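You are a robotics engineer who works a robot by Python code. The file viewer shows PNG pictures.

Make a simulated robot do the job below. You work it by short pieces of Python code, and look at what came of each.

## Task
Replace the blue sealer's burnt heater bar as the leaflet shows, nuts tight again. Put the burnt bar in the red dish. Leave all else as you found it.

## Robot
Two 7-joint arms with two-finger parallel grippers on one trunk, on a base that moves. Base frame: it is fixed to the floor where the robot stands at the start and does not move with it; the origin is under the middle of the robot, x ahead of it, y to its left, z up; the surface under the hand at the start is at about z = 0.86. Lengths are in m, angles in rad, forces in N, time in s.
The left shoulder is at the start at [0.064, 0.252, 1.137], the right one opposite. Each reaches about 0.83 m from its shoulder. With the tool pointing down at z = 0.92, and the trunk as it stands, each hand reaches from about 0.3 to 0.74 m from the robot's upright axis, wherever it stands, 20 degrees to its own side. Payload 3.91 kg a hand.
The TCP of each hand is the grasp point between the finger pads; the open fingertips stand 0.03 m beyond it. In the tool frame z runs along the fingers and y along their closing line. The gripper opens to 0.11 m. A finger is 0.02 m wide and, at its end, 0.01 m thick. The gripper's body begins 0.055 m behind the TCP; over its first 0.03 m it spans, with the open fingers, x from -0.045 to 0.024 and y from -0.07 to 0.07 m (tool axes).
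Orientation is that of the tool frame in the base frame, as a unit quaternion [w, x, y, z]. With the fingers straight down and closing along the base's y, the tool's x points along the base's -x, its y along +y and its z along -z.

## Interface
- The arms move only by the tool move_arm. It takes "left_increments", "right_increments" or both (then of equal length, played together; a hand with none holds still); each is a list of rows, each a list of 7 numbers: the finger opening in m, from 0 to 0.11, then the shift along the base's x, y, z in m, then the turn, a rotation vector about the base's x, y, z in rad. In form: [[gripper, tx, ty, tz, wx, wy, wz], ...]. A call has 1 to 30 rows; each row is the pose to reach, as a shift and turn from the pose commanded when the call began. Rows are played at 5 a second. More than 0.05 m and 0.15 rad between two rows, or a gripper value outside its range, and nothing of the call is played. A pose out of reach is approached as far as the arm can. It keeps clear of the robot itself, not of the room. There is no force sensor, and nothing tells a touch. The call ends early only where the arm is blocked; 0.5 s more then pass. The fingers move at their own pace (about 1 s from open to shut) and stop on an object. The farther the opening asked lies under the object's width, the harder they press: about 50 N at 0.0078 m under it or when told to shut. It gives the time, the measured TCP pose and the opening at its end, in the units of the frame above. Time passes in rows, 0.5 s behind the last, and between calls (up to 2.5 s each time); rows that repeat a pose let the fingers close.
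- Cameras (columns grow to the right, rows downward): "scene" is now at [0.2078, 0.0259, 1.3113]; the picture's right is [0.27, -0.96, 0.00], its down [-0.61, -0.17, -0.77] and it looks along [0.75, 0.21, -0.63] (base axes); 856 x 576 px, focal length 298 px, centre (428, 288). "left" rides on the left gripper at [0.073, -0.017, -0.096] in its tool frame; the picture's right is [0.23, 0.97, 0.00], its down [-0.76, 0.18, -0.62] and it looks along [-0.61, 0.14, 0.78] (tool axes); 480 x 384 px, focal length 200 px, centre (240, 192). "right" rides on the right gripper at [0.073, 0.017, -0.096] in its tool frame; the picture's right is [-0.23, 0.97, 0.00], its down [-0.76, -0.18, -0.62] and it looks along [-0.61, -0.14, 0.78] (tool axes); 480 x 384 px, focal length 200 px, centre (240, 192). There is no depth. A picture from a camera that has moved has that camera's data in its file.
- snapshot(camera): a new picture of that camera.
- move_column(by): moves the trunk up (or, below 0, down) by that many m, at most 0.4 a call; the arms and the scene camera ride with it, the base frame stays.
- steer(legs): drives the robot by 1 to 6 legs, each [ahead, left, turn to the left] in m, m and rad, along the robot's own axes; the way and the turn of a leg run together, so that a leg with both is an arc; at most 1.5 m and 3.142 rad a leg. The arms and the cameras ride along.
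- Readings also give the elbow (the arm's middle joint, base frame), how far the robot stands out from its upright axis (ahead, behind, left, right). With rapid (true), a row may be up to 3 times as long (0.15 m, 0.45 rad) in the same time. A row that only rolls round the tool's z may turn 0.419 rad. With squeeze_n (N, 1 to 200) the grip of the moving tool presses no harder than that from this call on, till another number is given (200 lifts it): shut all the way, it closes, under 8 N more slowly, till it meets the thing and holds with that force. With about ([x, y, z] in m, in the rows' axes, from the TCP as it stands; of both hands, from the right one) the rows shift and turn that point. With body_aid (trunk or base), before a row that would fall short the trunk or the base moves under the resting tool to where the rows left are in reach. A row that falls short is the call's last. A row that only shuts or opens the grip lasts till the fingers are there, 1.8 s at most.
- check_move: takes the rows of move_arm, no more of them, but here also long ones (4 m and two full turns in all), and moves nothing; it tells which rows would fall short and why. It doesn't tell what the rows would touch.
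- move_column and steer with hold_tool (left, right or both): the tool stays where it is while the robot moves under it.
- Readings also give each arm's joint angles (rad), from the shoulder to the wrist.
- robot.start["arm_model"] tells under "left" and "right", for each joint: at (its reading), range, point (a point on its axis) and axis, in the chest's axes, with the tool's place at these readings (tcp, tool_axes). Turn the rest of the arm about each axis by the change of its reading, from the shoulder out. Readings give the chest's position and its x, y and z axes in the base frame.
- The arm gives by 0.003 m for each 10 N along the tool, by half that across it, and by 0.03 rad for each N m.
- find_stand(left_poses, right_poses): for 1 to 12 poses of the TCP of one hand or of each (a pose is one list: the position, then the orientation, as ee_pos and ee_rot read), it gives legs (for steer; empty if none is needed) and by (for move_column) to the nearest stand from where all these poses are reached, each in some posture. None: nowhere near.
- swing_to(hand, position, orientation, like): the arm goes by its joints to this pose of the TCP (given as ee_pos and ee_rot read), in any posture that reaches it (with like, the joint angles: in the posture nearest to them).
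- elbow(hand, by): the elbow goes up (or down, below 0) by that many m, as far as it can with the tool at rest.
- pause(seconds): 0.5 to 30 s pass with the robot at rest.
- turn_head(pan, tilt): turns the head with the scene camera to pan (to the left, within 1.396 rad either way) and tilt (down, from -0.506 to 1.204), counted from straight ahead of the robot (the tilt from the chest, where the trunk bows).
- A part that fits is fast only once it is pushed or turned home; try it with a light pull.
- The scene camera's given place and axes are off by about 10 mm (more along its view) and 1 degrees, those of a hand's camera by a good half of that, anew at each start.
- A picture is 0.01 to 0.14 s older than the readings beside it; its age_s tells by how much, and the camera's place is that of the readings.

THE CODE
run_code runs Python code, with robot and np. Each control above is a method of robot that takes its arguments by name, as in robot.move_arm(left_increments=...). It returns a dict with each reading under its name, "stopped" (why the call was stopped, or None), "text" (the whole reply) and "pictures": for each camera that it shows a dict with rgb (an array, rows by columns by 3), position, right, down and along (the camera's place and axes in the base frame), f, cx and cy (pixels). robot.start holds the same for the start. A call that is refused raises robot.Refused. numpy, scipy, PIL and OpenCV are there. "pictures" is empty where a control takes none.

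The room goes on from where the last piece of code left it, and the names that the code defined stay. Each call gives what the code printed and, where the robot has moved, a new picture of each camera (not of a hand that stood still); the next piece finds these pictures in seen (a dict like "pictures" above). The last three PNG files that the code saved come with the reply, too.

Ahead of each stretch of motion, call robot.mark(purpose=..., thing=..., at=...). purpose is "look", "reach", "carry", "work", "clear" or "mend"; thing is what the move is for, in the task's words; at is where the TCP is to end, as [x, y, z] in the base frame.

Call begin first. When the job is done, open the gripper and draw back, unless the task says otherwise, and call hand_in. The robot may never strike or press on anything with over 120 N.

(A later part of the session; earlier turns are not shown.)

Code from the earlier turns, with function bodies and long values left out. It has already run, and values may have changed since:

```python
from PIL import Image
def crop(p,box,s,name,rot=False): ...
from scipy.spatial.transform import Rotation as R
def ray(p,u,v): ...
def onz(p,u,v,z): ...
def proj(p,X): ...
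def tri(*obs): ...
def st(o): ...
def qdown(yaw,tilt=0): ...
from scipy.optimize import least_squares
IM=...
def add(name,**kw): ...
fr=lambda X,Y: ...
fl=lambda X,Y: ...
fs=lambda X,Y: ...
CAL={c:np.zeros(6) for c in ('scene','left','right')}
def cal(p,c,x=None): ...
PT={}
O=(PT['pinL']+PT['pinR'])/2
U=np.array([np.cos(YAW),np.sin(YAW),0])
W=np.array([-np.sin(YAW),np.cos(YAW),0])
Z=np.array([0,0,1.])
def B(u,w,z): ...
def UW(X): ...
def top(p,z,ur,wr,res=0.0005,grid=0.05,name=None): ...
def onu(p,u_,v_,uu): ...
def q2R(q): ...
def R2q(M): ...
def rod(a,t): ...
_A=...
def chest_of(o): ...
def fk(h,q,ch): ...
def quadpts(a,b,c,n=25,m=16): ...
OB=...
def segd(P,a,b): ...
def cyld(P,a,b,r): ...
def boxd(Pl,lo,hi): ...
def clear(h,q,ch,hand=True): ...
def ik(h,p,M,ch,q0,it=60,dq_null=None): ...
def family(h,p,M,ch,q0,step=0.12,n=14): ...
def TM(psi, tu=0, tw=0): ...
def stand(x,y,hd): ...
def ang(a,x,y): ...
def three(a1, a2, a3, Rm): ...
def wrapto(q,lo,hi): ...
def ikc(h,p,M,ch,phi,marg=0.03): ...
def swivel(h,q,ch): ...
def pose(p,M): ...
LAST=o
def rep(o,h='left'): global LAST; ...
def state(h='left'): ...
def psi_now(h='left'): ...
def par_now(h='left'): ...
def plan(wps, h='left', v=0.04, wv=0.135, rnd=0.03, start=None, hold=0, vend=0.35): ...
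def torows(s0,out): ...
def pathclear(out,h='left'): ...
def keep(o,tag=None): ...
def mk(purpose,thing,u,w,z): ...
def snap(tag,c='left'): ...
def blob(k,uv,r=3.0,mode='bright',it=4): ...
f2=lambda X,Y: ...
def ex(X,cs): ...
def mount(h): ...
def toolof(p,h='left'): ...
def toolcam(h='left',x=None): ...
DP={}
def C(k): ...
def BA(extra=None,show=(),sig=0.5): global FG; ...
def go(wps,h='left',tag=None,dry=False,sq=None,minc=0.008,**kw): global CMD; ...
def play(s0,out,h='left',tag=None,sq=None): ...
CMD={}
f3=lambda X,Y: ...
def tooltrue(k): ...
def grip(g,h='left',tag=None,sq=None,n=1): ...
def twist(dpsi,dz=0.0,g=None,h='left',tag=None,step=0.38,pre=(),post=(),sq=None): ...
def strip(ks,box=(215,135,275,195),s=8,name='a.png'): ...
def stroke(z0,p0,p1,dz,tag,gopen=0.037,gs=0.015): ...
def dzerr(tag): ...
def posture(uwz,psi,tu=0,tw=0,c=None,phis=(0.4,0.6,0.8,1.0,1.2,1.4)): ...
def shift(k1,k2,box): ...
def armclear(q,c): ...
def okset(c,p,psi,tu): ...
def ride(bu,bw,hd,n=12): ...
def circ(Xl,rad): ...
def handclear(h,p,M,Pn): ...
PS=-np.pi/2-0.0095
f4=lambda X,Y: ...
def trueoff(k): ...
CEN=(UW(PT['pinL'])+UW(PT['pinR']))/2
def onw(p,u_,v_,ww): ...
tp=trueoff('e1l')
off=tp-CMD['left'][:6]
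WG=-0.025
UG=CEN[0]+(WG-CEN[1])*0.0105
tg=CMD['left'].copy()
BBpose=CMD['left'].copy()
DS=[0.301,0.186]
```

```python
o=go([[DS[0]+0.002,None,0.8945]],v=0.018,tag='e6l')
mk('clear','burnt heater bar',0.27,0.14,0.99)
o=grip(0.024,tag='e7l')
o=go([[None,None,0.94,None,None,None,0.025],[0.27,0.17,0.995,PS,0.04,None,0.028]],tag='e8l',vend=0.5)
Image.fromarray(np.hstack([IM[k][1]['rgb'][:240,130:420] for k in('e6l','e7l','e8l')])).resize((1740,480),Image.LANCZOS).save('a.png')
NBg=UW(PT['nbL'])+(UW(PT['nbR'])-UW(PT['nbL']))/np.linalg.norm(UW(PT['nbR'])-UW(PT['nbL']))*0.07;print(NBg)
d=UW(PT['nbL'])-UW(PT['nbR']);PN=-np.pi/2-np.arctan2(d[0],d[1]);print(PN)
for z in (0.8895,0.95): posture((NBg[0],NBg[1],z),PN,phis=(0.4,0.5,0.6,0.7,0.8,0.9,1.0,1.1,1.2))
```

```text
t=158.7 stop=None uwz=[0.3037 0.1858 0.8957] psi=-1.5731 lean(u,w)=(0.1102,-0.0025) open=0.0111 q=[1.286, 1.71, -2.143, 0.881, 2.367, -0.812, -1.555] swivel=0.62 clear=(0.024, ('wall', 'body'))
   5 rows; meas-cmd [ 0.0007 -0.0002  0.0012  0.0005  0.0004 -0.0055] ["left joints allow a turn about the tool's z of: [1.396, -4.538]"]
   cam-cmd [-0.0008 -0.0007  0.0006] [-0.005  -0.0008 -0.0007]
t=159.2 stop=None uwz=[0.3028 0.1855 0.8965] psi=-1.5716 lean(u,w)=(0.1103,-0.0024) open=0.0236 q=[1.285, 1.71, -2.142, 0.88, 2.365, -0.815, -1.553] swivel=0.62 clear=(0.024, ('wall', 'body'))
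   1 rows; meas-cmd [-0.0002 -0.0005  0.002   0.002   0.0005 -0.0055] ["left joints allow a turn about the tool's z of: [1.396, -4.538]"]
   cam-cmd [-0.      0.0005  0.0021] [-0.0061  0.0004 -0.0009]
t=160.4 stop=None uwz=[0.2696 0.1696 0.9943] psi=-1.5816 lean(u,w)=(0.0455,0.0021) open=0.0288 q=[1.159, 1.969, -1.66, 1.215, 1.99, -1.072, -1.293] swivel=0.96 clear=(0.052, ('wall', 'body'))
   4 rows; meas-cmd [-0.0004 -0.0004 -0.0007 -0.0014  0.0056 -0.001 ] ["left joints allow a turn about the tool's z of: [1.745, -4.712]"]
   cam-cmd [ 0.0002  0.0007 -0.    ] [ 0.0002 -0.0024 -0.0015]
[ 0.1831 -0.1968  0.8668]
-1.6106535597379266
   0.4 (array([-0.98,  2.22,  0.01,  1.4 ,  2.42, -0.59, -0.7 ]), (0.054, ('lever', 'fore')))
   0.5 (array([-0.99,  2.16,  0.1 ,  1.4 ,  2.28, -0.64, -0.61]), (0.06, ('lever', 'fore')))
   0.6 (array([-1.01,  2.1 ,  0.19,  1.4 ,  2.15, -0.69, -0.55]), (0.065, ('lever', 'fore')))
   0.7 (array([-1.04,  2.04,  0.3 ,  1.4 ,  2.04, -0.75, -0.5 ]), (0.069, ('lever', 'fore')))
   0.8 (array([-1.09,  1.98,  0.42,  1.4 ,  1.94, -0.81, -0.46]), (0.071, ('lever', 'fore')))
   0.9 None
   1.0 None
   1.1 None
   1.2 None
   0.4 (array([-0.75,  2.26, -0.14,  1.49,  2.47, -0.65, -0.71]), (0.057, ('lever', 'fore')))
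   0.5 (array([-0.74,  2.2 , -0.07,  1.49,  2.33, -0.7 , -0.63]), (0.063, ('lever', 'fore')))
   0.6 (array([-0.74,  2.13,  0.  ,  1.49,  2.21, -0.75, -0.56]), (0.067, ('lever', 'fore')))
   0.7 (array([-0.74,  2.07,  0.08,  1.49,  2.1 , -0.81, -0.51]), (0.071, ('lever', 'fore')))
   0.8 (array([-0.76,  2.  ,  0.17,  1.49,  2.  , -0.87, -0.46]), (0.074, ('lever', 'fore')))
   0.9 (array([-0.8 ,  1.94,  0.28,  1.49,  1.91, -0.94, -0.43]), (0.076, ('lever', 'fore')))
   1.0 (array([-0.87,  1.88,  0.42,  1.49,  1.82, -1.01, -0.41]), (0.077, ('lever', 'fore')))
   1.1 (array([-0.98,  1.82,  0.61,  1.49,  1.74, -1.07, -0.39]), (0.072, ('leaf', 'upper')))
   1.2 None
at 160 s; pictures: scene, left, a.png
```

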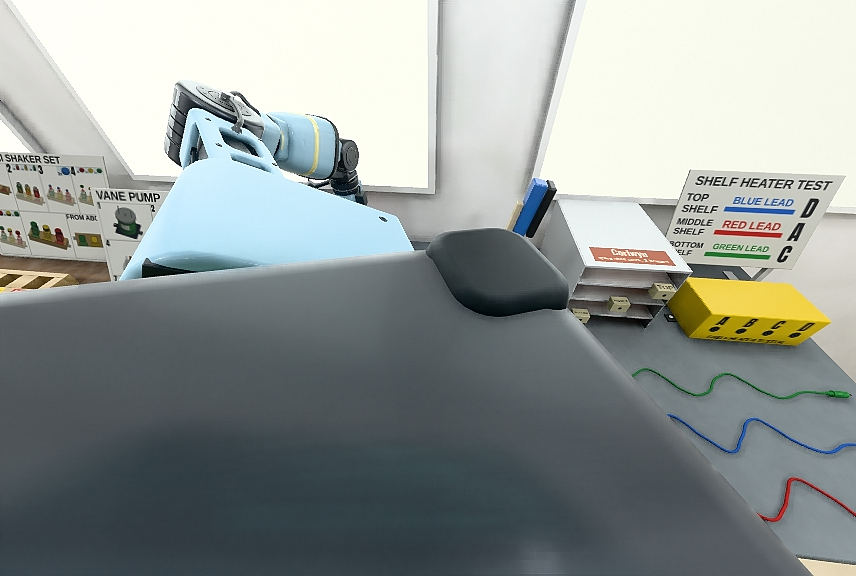

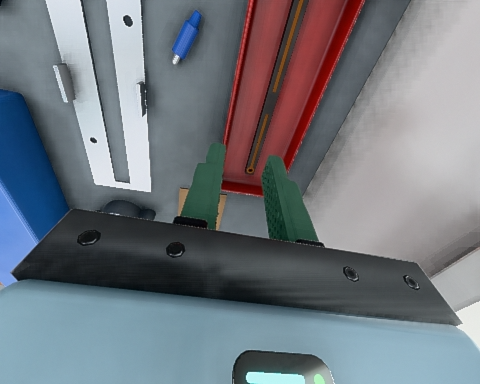

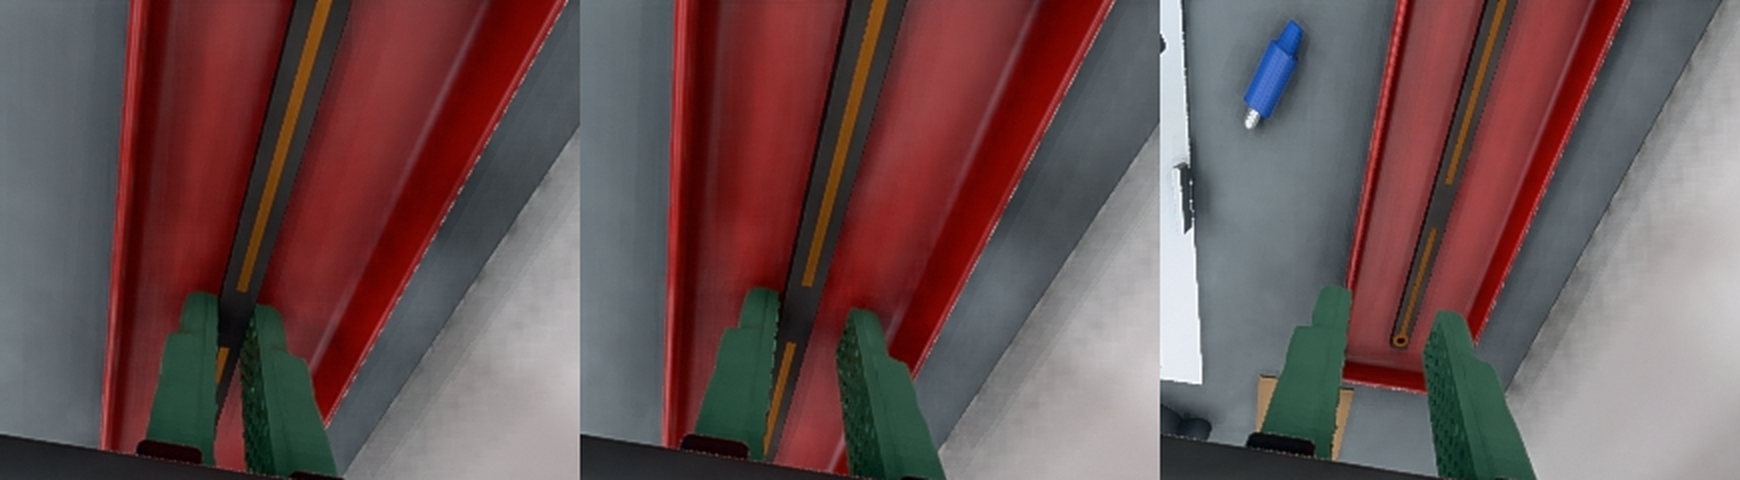

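```python
def simik(q0,out,c,wt=np.ones(7)):
    q=np.array(q0,float);qs=[];rg=_A['left'][5]
    for x in out:
        p=B(*x[:3]);M=TM(*x[3:6])
        for i in range(12):
            pp,MM,ps,axs=fk('left',q,c);e=np.r_[p-pp,R.from_matrix(M@MM.T).as_rotvec()];J=np.vstack([np.cross(axs,pp-ps).T,axs.T])
            dq=(J*wt).T@np.linalg.solve((J*wt)@J.T+1e-5*np.eye(6),e);q=np.clip(q+dq*min(1,0.05/np.abs(dq).max()),rg[:,0],rg[:,1])
        qs.append(q.copy())
    return qs
c=chest_of(LAST)
def lin(a,b,n=20): return [np.array(a)+(np.array(b)-np.array(a))*t for t in np.linspace(0,1,n)]
tests=[([0.946,2.168,-1.468,2.398,1.447,-0.916,-0.14],[[.01,0,.993],[.237,-.047,.993],[.245,-.047,.915]],[0.899,1.613,-1.316,1.339,1.742,-1.051,-0.749]),
([0.965,2.185,-1.459,2.407,1.466,-0.935,-0.157],[[.01,0,.997],[.133,.162,.997],[.138,.168,.925]],[1.141,2.154,-1.901,1.737,1.82,-0.754,-1.016])]
for q0,ps_,q1 in tests:
    out=sum([lin(a+[PS,0,0],b_+[PS,0,0]) for a,b_ in zip(ps_[:-1],ps_[1:])],[]);print(simik(q0,out,c)[-1],q1)
s0,out=plan([[0.2,-0.05,0.995],[NBg[0],NBg[1]+0.01,0.97,PN,0,0],[NBg[0],NBg[1],0.8895]],start=CMD['left'],v=0.02)
for x,q in list(zip(out,simik(LAST['left_joint angles'],out,c)))[::2]: print(x[:3],np.round(q,2),round(swivel('left',q,c),2),clear('left',q,c))
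for phi in (0.7,0.9,1.1,1.2,1.3,1.4,1.5): print(phi,[(np.round(q,2),clear('left',q,c)[0]) for q in ikc('left',B(NBg[0],NBg[1],0.8895),TM(PN),c,phi) if q[5]<0])
```

```text
[ 0.9256  1.61   -1.3446  1.3371  1.7409 -1.0504 -0.7487] [0.899, 1.613, -1.316, 1.339, 1.742, -1.051, -0.749]
[ 1.1474  2.1522 -1.9072  1.735   1.8222 -0.7514 -1.0154] [1.141, 2.154, -1.901, 1.737, 1.82, -0.754, -1.016]
[0.267  0.1606 0.995 ] [ 1.15  1.97 -1.64  1.25  1.97 -1.07 -1.26] 0.97 (0.055, ('wall', 'body'))
[0.2551 0.123  0.995 ] [ 1.11  1.97 -1.58  1.37  1.91 -1.06 -1.12] 0.99 (0.067, ('wall', 'body'))
[0.2431 0.0855 0.995 ] [ 1.08  1.96 -1.52  1.47  1.85 -1.06 -0.98] 1.03 (0.079, ('wall', 'body'))
[0.2312 0.0479 0.995 ] [ 1.06  1.94 -1.45  1.55  1.79 -1.08 -0.85] 1.07 (0.091, ('leaf', 'upper'))
[0.2192 0.0104 0.995 ] [ 1.05  1.9  -1.4   1.61  1.73 -1.1  -0.73] 1.11 (0.088, ('leaf', 'upper'))
[ 0.2073 -0.0272  0.9949] [ 1.05  1.85 -1.34  1.66  1.67 -1.14 -0.61] 1.17 (0.084, ('leaf', 'upper'))
[ 0.1984 -0.0654  0.9919] [ 1.05  1.77 -1.29  1.68  1.63 -1.19 -0.52] 1.23 (0.077, ('leaf', 'upper'))
[ 0.1934 -0.1039  0.9851] [ 1.06  1.67 -1.25  1.65  1.59 -1.24 -0.46] 1.3 (0.068, ('leaf', 'upper'))
[ 0.1886 -0.1424  0.9781] [ 1.07  1.57 -1.22  1.6   1.55 -1.29 -0.41] 1.37 (0.059, ('leaf', 'upper'))
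[ 0.1842 -0.1788  0.9653] [ 1.09  1.46 -1.21  1.54  1.51 -1.32 -0.39] 1.43 (0.049, ('leaf', 'upper'))
[ 0.1831 -0.1918  0.9292] [ 1.05  1.39 -1.24  1.47  1.49 -1.26 -0.39] 1.41 (0.041, ('leaf', 'upper'))
[ 0.1831 -0.1959  0.8963] [ 1.02  1.34 -1.26  1.41  1.48 -1.2  -0.4 ] 1.38 (0.034, ('leaf', 'upper'))
0.7 [(array([-1.04,  2.04,  0.3 ,  1.4 ,  2.04, -0.75, -0.5 ]), 0.069)]
0.9 []
1.1 [(array([ 1.68,  1.3 , -2.14,  1.4 ,  1.68, -1.  , -0.4 ]), 0.055)]
1.2 [(array([ 1.46,  1.33, -1.84,  1.4 ,  1.6 , -1.07, -0.39]), 0.047)]
1.3 [(array([ 1.2 ,  1.34, -1.51,  1.4 ,  1.53, -1.14, -0.39]), 0.039)]
1.4 [(array([ 0.94,  1.32, -1.18,  1.4 ,  1.45, -1.2 , -0.4 ]), 0.03)]
1.5 [(array([ 0.74,  1.29, -0.91,  1.4 ,  1.38, -1.27, -0.41]), 0.021)]
at 160 s; pictures: none, as the robot has not moved
```

```python
mk('reach','new heater bar',NBg[0],NBg[1],0.8895)
o=go([[0.2,-0.05,0.995],[NBg[0],NBg[1]+0.012,0.975,PN+0.003,0,0.003],[NBg[0]-0.001,NBg[1],0.93]],tag='f1l')
crop(IM['f1l'][1],(120,0,400,240),4.5,'a.png')
top(C('f1l'),0.8655,(0.14,0.23),(-0.36,-0.1),0.0002,0.01,name='b.png')
```

```text
t=163.3 stop=None uwz=[ 0.1813 -0.1996  0.9294] psi=-1.6114 lean(u,w)=(0.0028,-0.0003) open=0.0288 q=[1.037, 1.374, -1.213, 1.471, 1.471, -1.272, -0.374] swivel=1.43 clear=(0.041, ('leaf', 'upper'))
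   12 rows; meas-cmd [-0.0009 -0.0028 -0.0006 -0.0037  0.0028 -0.0033] ["left joints allow a turn about the tool's z of: [2.618, -3.316]"]
   cam-cmd [ 0.0002 -0.0007 -0.0017] [-0.0022 -0.0046 -0.0033]
at 163 s; pictures: scene, left, a.png, b.png
```

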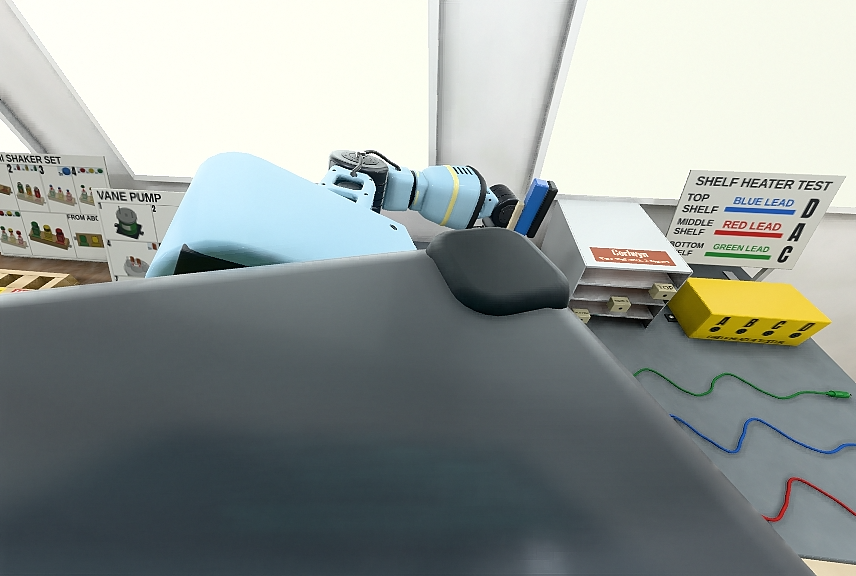

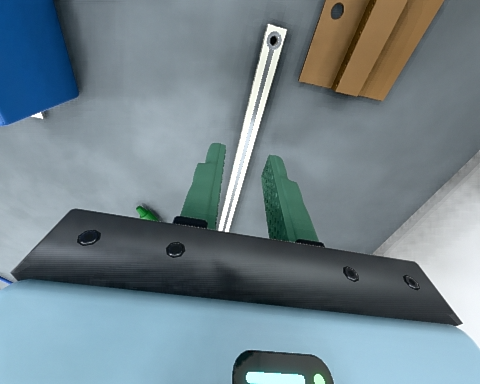

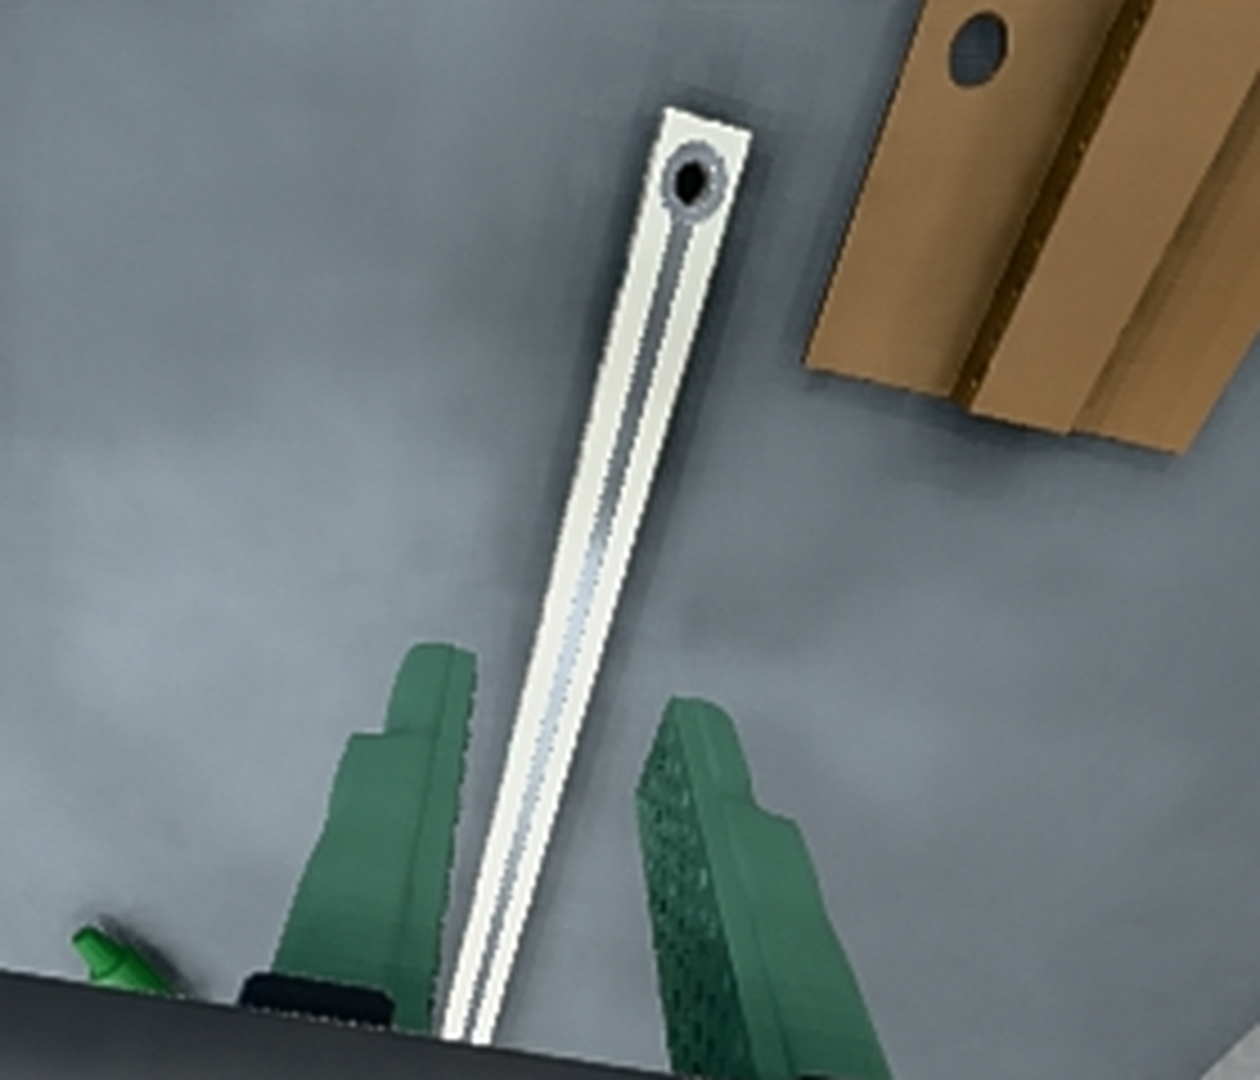

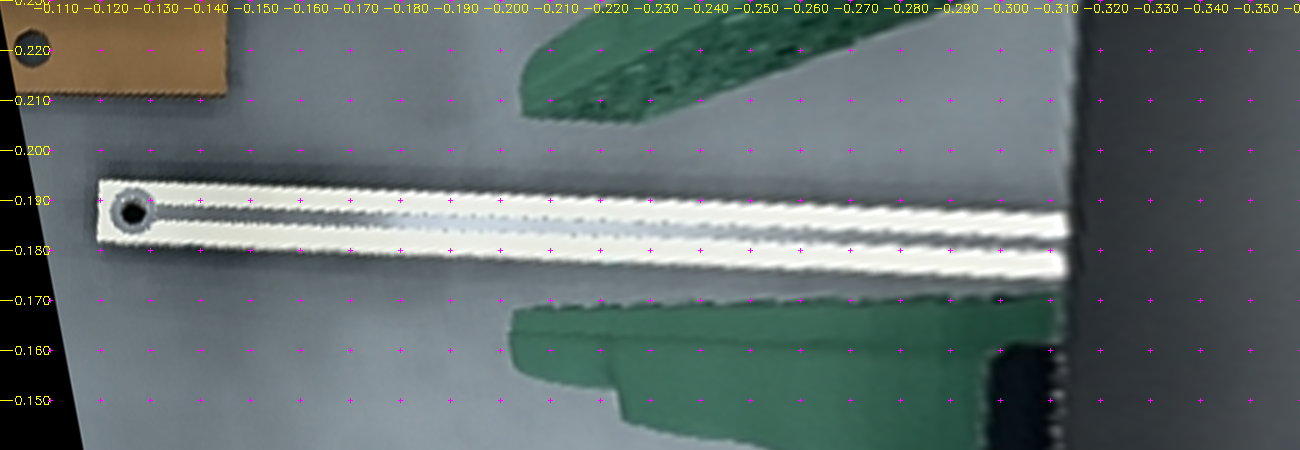

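```python
tg=CMD['left'].copy();tg[0]+=0.0028;tg[2]=0.8898;tg[3]+=0.0037;tg[4]=-0.003;tg[5]=0.005;tg[6]=0.026
o=go([list(tg)],v=0.018,tag='f2l')
o=grip(0.0,tag='f3l',sq=35)
Image.fromarray(np.hstack([IM[k][1]['rgb'][:240,130:390] for k in('f2l','f3l')])).resize((1560,720),Image.LANCZOS).save('a.png')
```

```text
t=164.4 stop=None uwz=[ 0.184  -0.1968  0.8903] psi=-1.6129 lean(u,w)=(0.0000,0.0000) open=0.0265 q=[1.03, 1.319, -1.299, 1.384, 1.482, -1.182, -0.405] swivel=1.37 clear=(0.033, ('leaf', 'upper'))
   4 rows; meas-cmd [-0.001   0.      0.0005 -0.0089  0.003  -0.005 ] ["left joints allow a turn about the tool's z of: [2.618, -3.316]"]
   cam-cmd [-0.     -0.0008 -0.0005] [-0.0053 -0.0033 -0.0054]
t=165.9 stop=None uwz=[ 0.1838 -0.1967  0.8903] psi=-1.6057 lean(u,w)=(0.0000,0.0000) open=0.0111 q=[1.028, 1.321, -1.297, 1.388, 1.48, -1.182, -0.394] swivel=1.37 clear=(0.033, ('leaf', 'upper'))
   1 rows; meas-cmd [-0.0012  0.      0.0005 -0.0018  0.003  -0.005 ] ["left joints allow a turn about the tool's z of: [2.618, -3.316]"]
   cam-cmd [ 0.0001  0.     -0.0009] [-0.0051 -0.0032  0.0025]
at 166 s; pictures: scene, left, a.png
```

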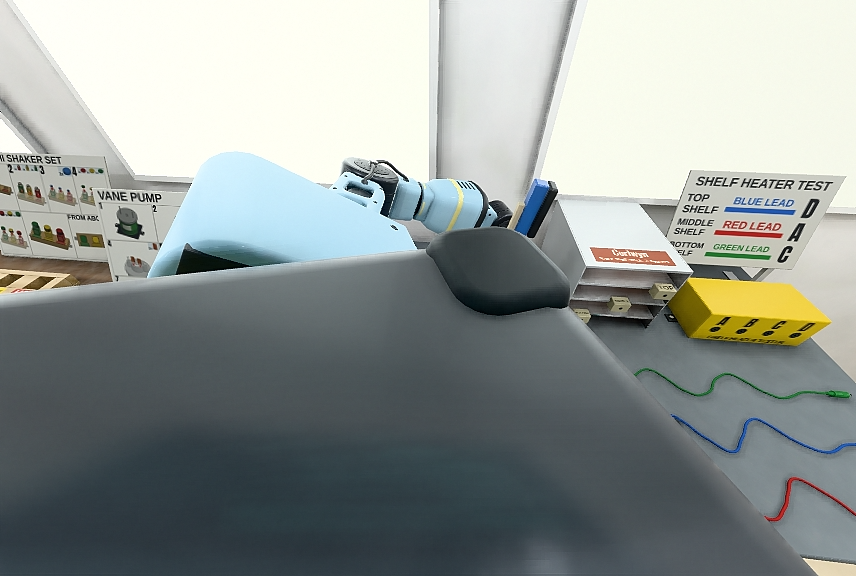

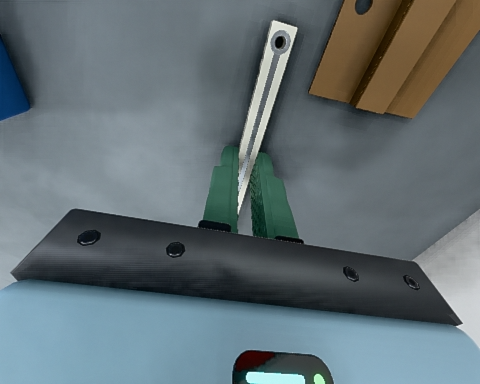

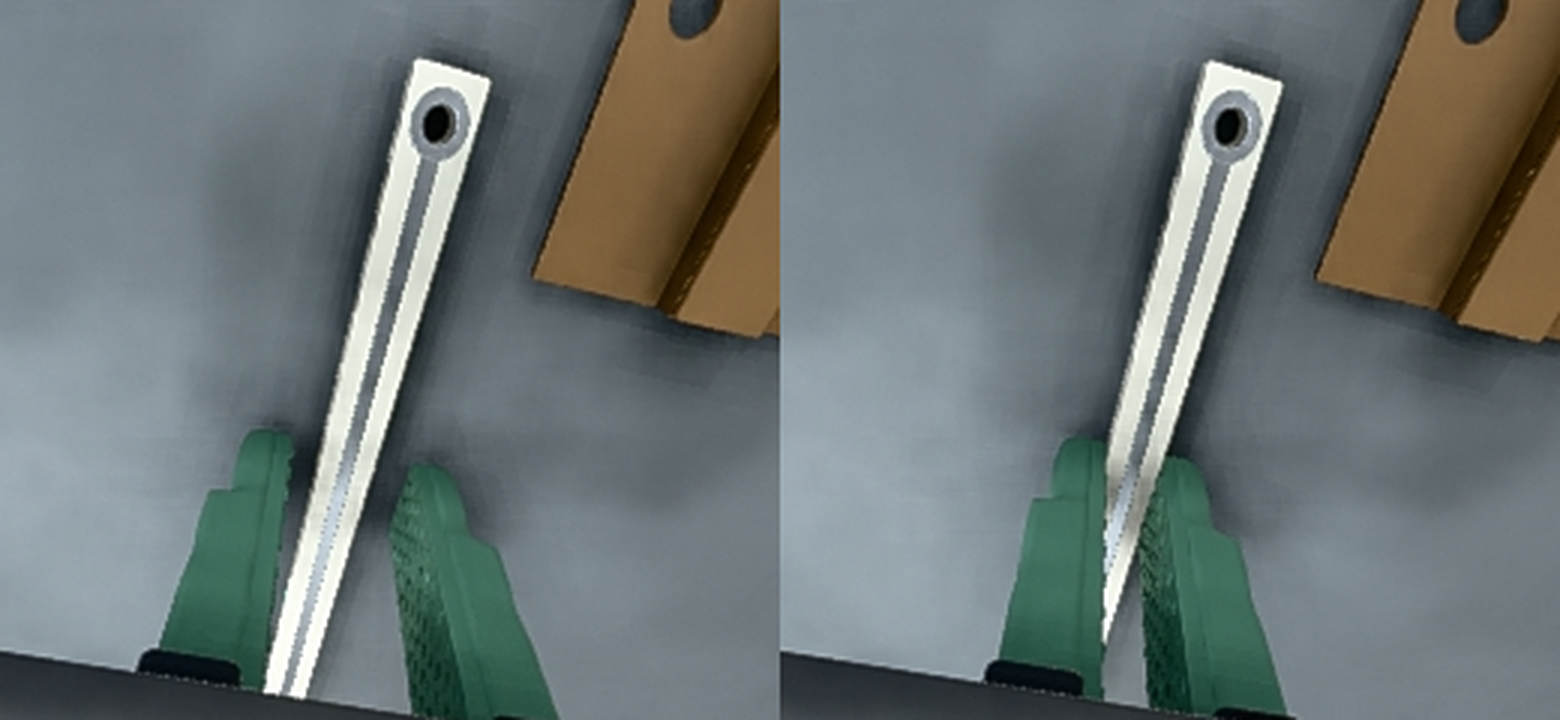

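```python
mk('carry','new heater bar',0.0101,0.038,0.955)
wps=[[None,None,0.965],[0.17,0.03,0.992,BBpose[3],-0.002,0.004],[0.06,0.039,0.994],[0.021,0.038,0.985]]
s0,out=plan(wps,start=CMD['left'],v=0.035)
print(pathclear(out),min(clear('left',q,chest_of(LAST)) for q in simik(LAST['left_joint angles'],out,chest_of(LAST))))
print([np.round(x[:3],3).tolist() for x in out])
o=play(s0,out,tag='f4l')
crop(IM['f4l'][1],(120,0,400,240),4.5,'a.png')
```

```text
(0.083, 'leaf', 'body', array([ 0.021,  0.038,  0.985, -1.576])) (0.037, ('leaf', 'upper'))
[[0.185, -0.197, 0.907], [0.185, -0.196, 0.942], [0.184, -0.175, 0.967], [0.181, -0.141, 0.972], [0.179, -0.107, 0.976], [0.177, -0.072, 0.98], [0.174, -0.038, 0.984], [0.172, -0.004, 0.988], [0.159, 0.027, 0.992], [0.125, 0.034, 0.993], [0.091, 0.036, 0.993], [0.056, 0.038, 0.992], [0.033, 0.038, 0.988], [0.021, 0.038, 0.985]]
t=169.3 stop=None uwz=[0.0205 0.0381 0.9861] psi=-1.5845 lean(u,w)=(-0.0028,0.0002) open=0.0111 q=[1.007, 2.246, -1.59, 2.351, 1.475, -0.871, -0.304] swivel=0.91 clear=(0.082, ('leaf', 'body'))
   14 rows; meas-cmd [-0.0005  0.0001  0.0011 -0.0082 -0.0008 -0.0038] ["left joints allow a turn about the tool's z of: [2.618, -3.316]"]
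   cam-cmd [0.0012 0.0018 0.0011] [-0.0053 -0.0016 -0.0084]
at 169 s; pictures: scene, left, a.png
```

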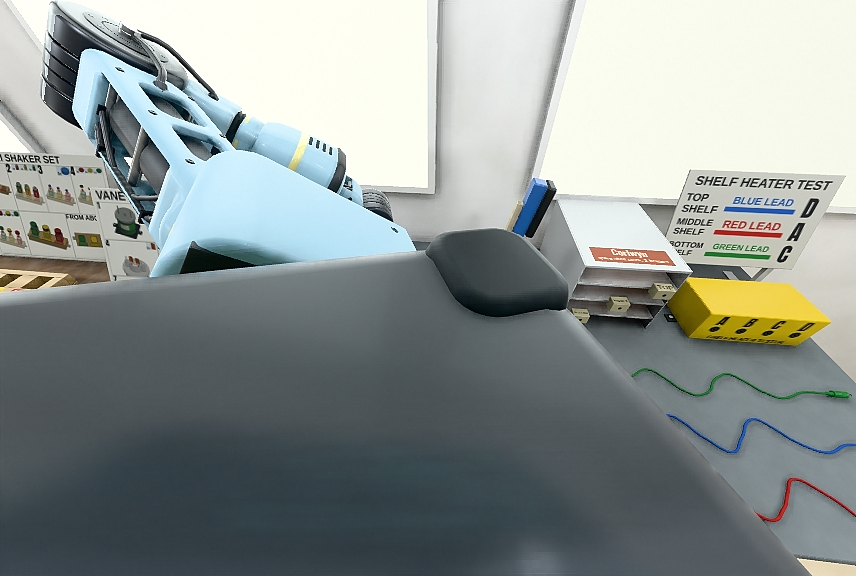

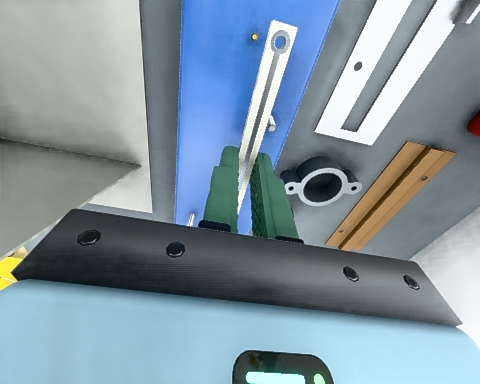

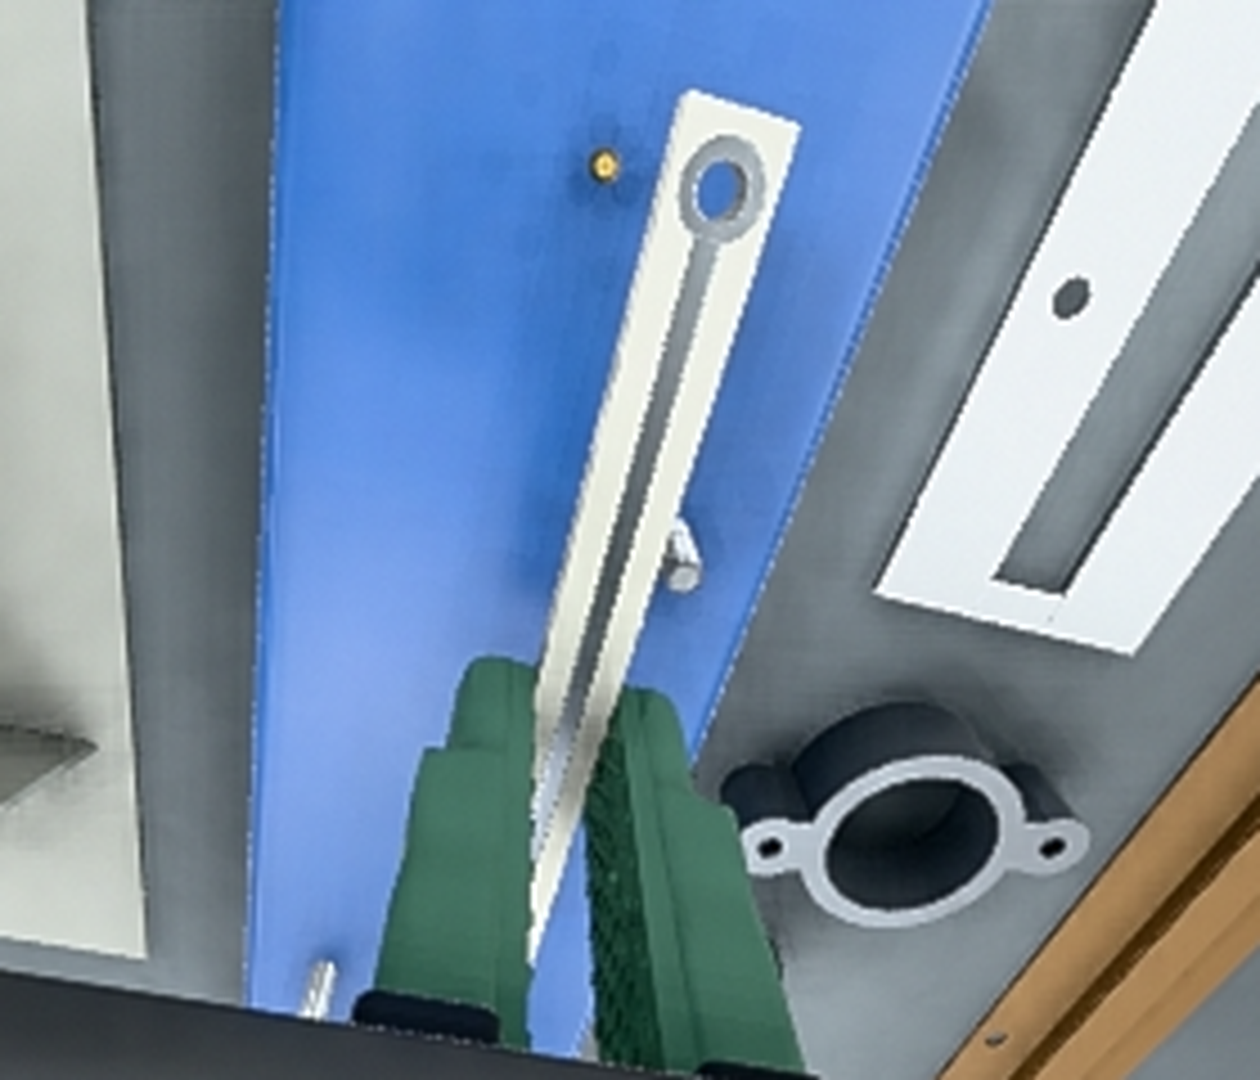

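```python
add('pinL',f4l=blob('f4l',f4(604,166),3,'yellow'));add('studA',f4l=f4(683,577));add('ringear',f4l=blob('f4l',f4(769,847),3.5,'dark'));add('ringear2',f4l=blob('f4l',f4(1052,847),4,'dark'));add('footFR',f4l=f4(146,958),e1l=f4(184,922),e4l=f4(179,808),e2l=(130+64/3,586/3),d4l=f4(176,871))
add('studA',e4l=f4(949,68),e2l=(130+703/3,20/3));add('ringear',e4l=blob('e4l',f4(915,636),4.5,'dark'),e2l=blob('e2l',(130+618/3,470/3),5,'dark'),d4l=blob('d4l',f4(855,726),4,'dark'));add('ringear2',d4l=blob('d4l',f4(1157,724),4,'dark'));add('nutBtab',e4l=blob('e4l',f4(856,825),4,'dark'),e2l=blob('e2l',(130+567/3,603/3),4,'dark'))
add('frameC',f4l=f4(875,594),e1l=f4(900,565),e4l=f4(1055,316),d1l=f4(912,551),d4l=f4(977,442))
BA(ex,['pinL','pinR','studA','studB','footFR','frameC'])
from scipy.ndimage import map_coordinates,gaussian_filter1d
def edge(k,z,u0,wr,chan=None,half=0.003,sign=0,cam=None,n=40,slope=0.0105):
    c=cam or C(k);im=IM[k][1]['rgb'].astype(float);g=im@np.array(chan if chan is not None else [1,1,1]);ws=np.linspace(*wr,n);out=[]
    for w in ws:
        us=u0+slope*w+np.linspace(-half,half,61);prof=0
        for dw in(-0.001,0,0.001):
            uv=proj(c,O+us[:,None]*U+(w+dw)*W+z*Z)-0.5;prof=prof+map_coordinates(g,[uv[:,1],uv[:,0]],order=1)
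        d=gaussian_filter1d(prof,2.5,order=1);d=np.abs(d) if sign==0 else d*sign;i=np.argmax(d[4:-4])+4;m=np.clip(d-0.5*d[i],0,None)*(np.abs(np.arange(61)-i)<10);out.append((m*us).sum()/m.sum())
    out=np.array(out);ok=np.ones(n,bool)
    for _ in range(3):
        pf=np.polyfit(ws[ok],out[ok],1);r_=out-np.polyval(pf,ws);ok=np.abs(r_)<2.5*r_[ok].std()+1e-5
    return np.array([pf[0],pf[1],r_[ok].std()])
BL=[-1,0,1]
for k,wr in(('e1l',(-0.06,0.12)),('e2l',(-0.07,0.05)),('e4l',(-0.1,0.05)),('f4l',(-0.06,0.12))):
    print(k,'near',edge(k,0.922,-0.0335,wr,BL,sign=1),'far',edge(k,0.922,0.0525,(max(wr[0],0.025 if k!='e4l' and k!='e2l' else -0.01),wr[1]),BL,sign=-1))
print('burnt e1l',edge('e1l',0.931,0.008,(0.0,0.1),[1,0,-1],0.0015,1),edge('e1l',0.931,0.011,(0.0,0.1),[1,0,-1],0.0015,-1))
tp=trueoff('f4l');print('tool',tp,tp-CMD['left'][:6])
zb=tp[2]-0.0245
top(C('f4l'),zb,(0.0,0.045),(0.0,0.125),0.0001,0.005,name='a.png')
print('new',edge('f4l',zb,0.0155,(0.052,0.112),None,0.002,1),edge('f4l',zb,0.0275,(0.052,0.112),None,0.002,-1),'wire',edge('f4l',zb,0.02,(0.04,0.1),None,0.0015,-1),edge('f4l',zb,0.023,(0.04,0.1),None,0.0015,1))
```

```text
left [-0.0022  0.0019  0.0022  0.003  -0.0061 -0.0027] FG [0.0098 0.0305 0.0011] cost 73.6
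pinL [0.0109 0.1088 0.9328] sd [0.0003 0.0003 0.002 ] [('r4', [-0.3, 0.3]), ('l4', [0.2, -0.2]), ('a2l', [0.4, -0.3]), ('a3l', [-0.5, 0.0]), ('a6l', [0.4, -0.1]), ('a4l', [0.2, 0.1]), ('c5l', [-0.1, 0.2]), ('d1l', [0.1, 0.5]), ('e1l', [-0.0, 0.0]), ('f4l', [-0.4, -0.1])]
pinR [ 0.0085 -0.1037  0.9331] sd [0.0004 0.0004 0.002 ] [('r4', [0.2, -0.0]), ('l4', [0.2, -0.3]), ('a2l', [-0.3, -0.3]), ('b1l', [-0.1, -0.0]), ('b2l', [0.1, -0.3]), ('c1l', [-0.0, 0.2]), ('c4l', [0.4, -0.1]), ('b10l', [0.1, -0.1]), ('d8l', [-0.1, -0.2])]
studA [0.0353 0.0624 0.9446] sd [0.0003 0.0003 0.0019] [('r4', [-0.2, 0.0]), ('l4', [-0.1, -0.0]), ('sc4', [0.1, 0.4]), ('a2l', [0.1, 0.1]), ('r5', [0.2, -0.1]), ('sc5', [0.1, 0.3]), ('sc6', [0.2, 0.3]), ('a3l', [-0.1, 0.1]), ('a4l', [-0.0, 0.0]), ('a5l', [0.2, -0.0]), ('a6l', [0.2, -0.3]), ('a1l', [0.0, 0.1]), ('c1l', [-0.1, -0.3]), ('d1l', [0.4, -0.1]), ('e1l', [0.3, 0.2]), ('f4l', [0.1, 0.5]), ('e4l', [-0.1, 0.0]), ('e2l', [-0.1, 0.0])]
studB [-0.0158 -0.0573  0.9444] sd [0.0004 0.0004 0.002 ] [('r4', [0.1, 0.1]), ('l4', [-0.2, -0.0]), ('a2l', [0.2, 0.1]), ('r5', [0.0, -0.2]), ('a3l', [0.0, -0.0]), ('a5l', [-0.1, -0.1]), ('a1l', [-0.0, 0.3]), ('b1l', [-0.2, -0.1]), ('b2l', [-0.0, 0.0])]
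footFR [-0.0833 -0.1317  0.8615] sd [0.0005 0.0006 0.0021] [('r4', [0.2, 0.2]), ('r2', [-0.2, -0.1]), ('a6l', [-0.4, -0.4]), ('b1l', [0.4, 0.1]), ('b2l', [-0.0, 0.1]), ('f4l', [0.3, 0.1]), ('e1l', [0.4, 0.1]), ('e4l', [0.1, -0.1]), ('e2l', [-0.2, 0.1]), ('d4l', [-0.1, -0.0])]
frameC [0.1018 0.0416 0.8632] sd [0.0011 0.0004 0.0029] [('f4l', [0.1, -0.1]), ('e1l', [-0.1, -0.1]), ('e4l', [-0.0, 0.1]), ('d1l', [-0.1, 0.4]), ('d4l', [0.2, -0.1])]
code69:13: RuntimeWarning: invalid value encountered in scalar divide
  d=gaussian_filter1d(prof,2.5,order=1);d=np.abs(d) if sign==0 else d*sign;i=np.argmax(d[4:-4])+4;m=np.clip(d-0.5*d[i],0,None)*(np.abs(np.arange(61)-i)<10);out.append((m*us).sum()/m.sum())
Traceback (most recent call last):
  File "code69", line 20, in <module>
    print(k,'near',edge(k,0.922,-0.0335,wr,BL,sign=1),'far',edge(k,0.922,0.0525,(max(wr[0],0.025 if k!='e4l' and k!='e2l' else -0.01),wr[1]),BL,sign=-1))
                   ~~~~^^^^^^^^^^^^^^^^^^^^^^^^^^^^^^
  File "code69", line 16, in edge
    pf=np.polyfit(ws[ok],out[ok],1);r_=out-np.polyval(pf,ws);ok=np.abs(r_)<2.5*r_[ok].std()+1e-5
TypeError: expected non-empty vector for x
at 169 s; pictures: none, as the robot has not moved
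```

```python
def edge(k,z,u0,wr,chan=None,half=0.003,sign=0,cam=None,n=40,slope=0.0105):
    c=cam or C(k);im=IM[k][1]['rgb'].astype(float);g=im@np.array(chan if chan is not None else [1,1,1]);ws=np.linspace(*wr,n);out=[];pk=[]
    for w in ws:
        us=u0+slope*w+np.linspace(-half,half,61);prof=0
        for dw in(-0.001,0,0.001):
            uv=proj(c,O+us[:,None]*U+(w+dw)*W+z*Z)-0.5;prof=prof+map_coordinates(g,[uv[:,1],uv[:,0]],order=1)
        d=gaussian_filter1d(prof,2.5,order=1);d=np.abs(d) if sign==0 else d*sign;i=np.argmax(d[4:-4])+4;m=np.clip(d-0.5*d[i],0,None)*(np.abs(np.arange(61)-i)<10)
        out.append((m*us).sum()/m.sum() if m.sum()>0 else u0);pk.append(d[i])
    out=np.array(out);pk=np.array(pk);good=pk>0.35*np.percentile(pk,75);ok=good.copy()
    for _ in range(4):
        pf=np.polyfit(ws[ok],out[ok],1);r_=out-np.polyval(pf,ws);ok=good&(np.abs(r_)<2.5*r_[ok].std()+1e-5)
    return np.array([pf[0],pf[1],r_[ok].std(),ok.sum()])
for k,wr in(('e1l',(-0.06,0.12)),('e2l',(-0.07,0.05)),('e4l',(-0.1,0.05)),('f4l',(-0.06,0.12))):
    print(k,'near',edge(k,0.922,-0.0335,wr,BL,sign=1),'far',edge(k,0.922,0.0525,(max(wr[0],0.025 if k!='e4l' and k!='e2l' else -0.01),wr[1]),BL,sign=-1))
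print('burnt e1l',edge('e1l',0.931,0.008,(0.0,0.1),[1,0,-1],0.0015,1),edge('e1l',0.931,0.011,(0.0,0.1),[1,0,-1],0.0015,-1))
tp=trueoff('f4l');print('tool',tp,tp-CMD['left'][:6])
zb=tp[2]-0.0245
top(C('f4l'),zb,(0.0,0.045),(0.0,0.125),0.0001,0.005,name='a.png')
print('new',edge('f4l',zb,0.0155,(0.052,0.112),None,0.002,1),edge('f4l',zb,0.0275,(0.052,0.112),None,0.002,-1),'wire',edge('f4l',zb,0.02,(0.04,0.1),None,0.0015,-1),edge('f4l',zb,0.023,(0.04,0.1),None,0.0015,1))
top(C('f4l'),0.9328,(0.0,0.025),(0.095,0.125),0.00005,0.005,name='b.png')
```

```text
e1l near [ 0.0096 -0.0351  0.0001 26.    ] far [ 0.0102  0.0543  0.     40.    ]
e2l near [ 0.0108 -0.0347  0.     30.    ] far [ 0.0125  0.0541  0.     40.    ]
e4l near [ 0.0089 -0.035   0.0001 40.    ] far [ 0.011   0.0543  0.     40.    ]
f4l near [ 0.01   -0.0348  0.0001 38.    ] far [ 0.0118  0.0543  0.     40.    ]
burnt e1l [ 0.0117  0.0084  0.     40.    ] [ 0.0101  0.0117  0.     40.    ]
tool [ 0.0211  0.0388  0.9863 -1.5839 -0.0019 -0.0019] [ 0.0001  0.0008  0.0013 -0.0076  0.0001 -0.0059]
new [ 0.002   0.0152  0.0002 40.    ] [ 0.016   0.0267  0.     37.    ] wire [ 0.0158  0.0192  0.     37.    ] [ 0.0116  0.0225  0.0001 37.    ]
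at 169 s; pictures: a.png, b.png
```

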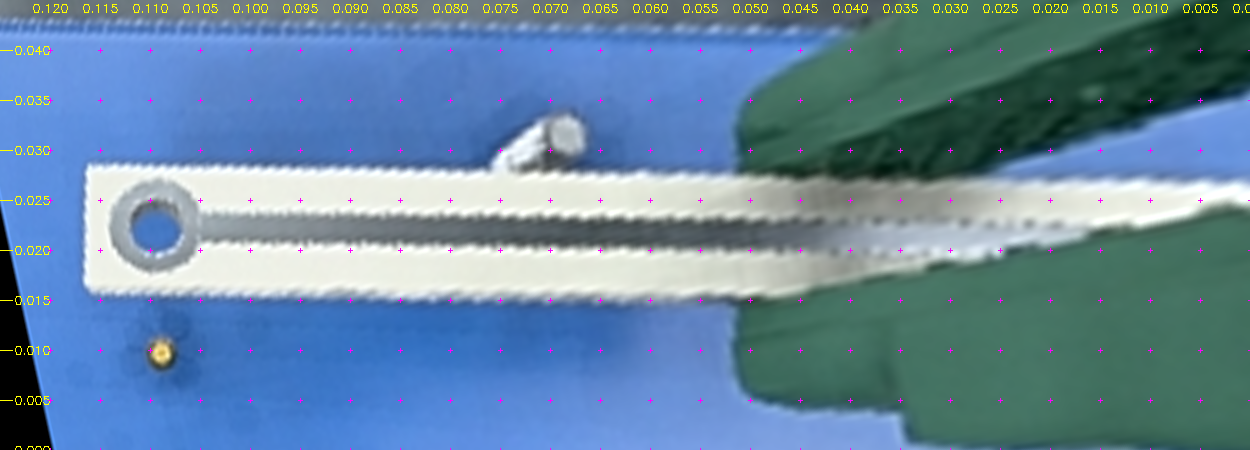

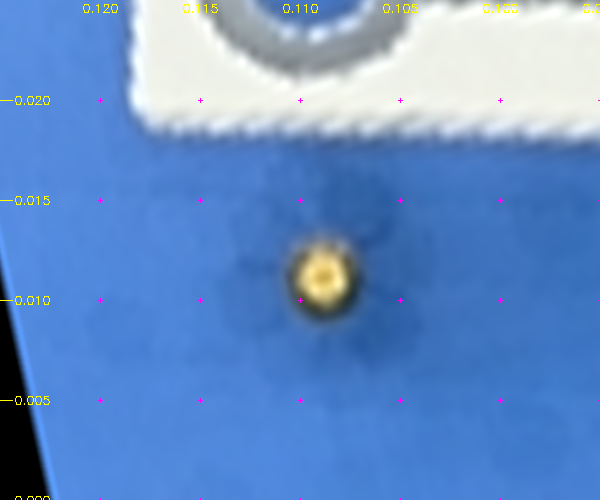

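```python
tg=CMD['left'].copy();tg[0]+=-0.0113;tg[1]+=-0.0007;tg[2]=0.967;tg[3]+=0.002
o=go([[tg[0],tg[1],0.976,tg[3]],list(tg)],v=0.012,tag='f5l',rnd=0.006)
def pnp(k,obs,lines=(),show=True):
    # refine the pose of picture k against known points (3D fixed)
    c,p=IM[k]
    def f(x):
        cam=cal(p,c,CAL[c]+x);return np.r_[np.ravel([(proj(cam,PT[n])-np.array(uv))/0.35 for n,uv in obs.items()]),x/np.r_[[.0008]*3,[.002]*3]]
    s=least_squares(f,np.zeros(6),x_scale=0.001,loss='soft_l1');DP[k]=s.x
    if show: print(k,{n:np.round(proj(C(k),PT[n])-np.array(uv),1).tolist() for n,uv in obs.items()})
print({n:np.round(proj(C('f5l'),PT[n]),1).tolist() for n in('studA','pinL','ringear','ringear2','footFR','frameC')})
crop(IM['f5l'][1],(120,0,400,240),4.5,'a.png')
crop(IM['f5l'][1],(255,15,305,70),16,'b.png')
```

```text
t=170.3 stop=None uwz=[0.0097 0.0371 0.9669] psi=-1.5760 lean(u,w)=(-0.0028,0.0002) open=0.0111 q=[0.997, 2.208, -1.646, 2.363, 1.382, -0.827, -0.216] swivel=0.88 clear=(0.077, ('leaf', 'fore'))
   4 rows; meas-cmd [ 0.     -0.0002 -0.0001 -0.0017 -0.0008 -0.0038] ["left joints allow a turn about the tool's z of: [2.793, -3.316]"]
   cam-cmd [ 0.0013  0.     -0.0014] [-0.0053  0.0002 -0.    ]
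{'studA': [292.4, 142.7], 'pinL': [277.4, 39.6], 'ringear': [302.7, 200.4], 'ringear2': [369.6, 201.0], 'footFR': [153.8, 222.8], 'frameC': [329.5, 141.1]}
at 170 s; pictures: scene, left, a.png, b.png
```

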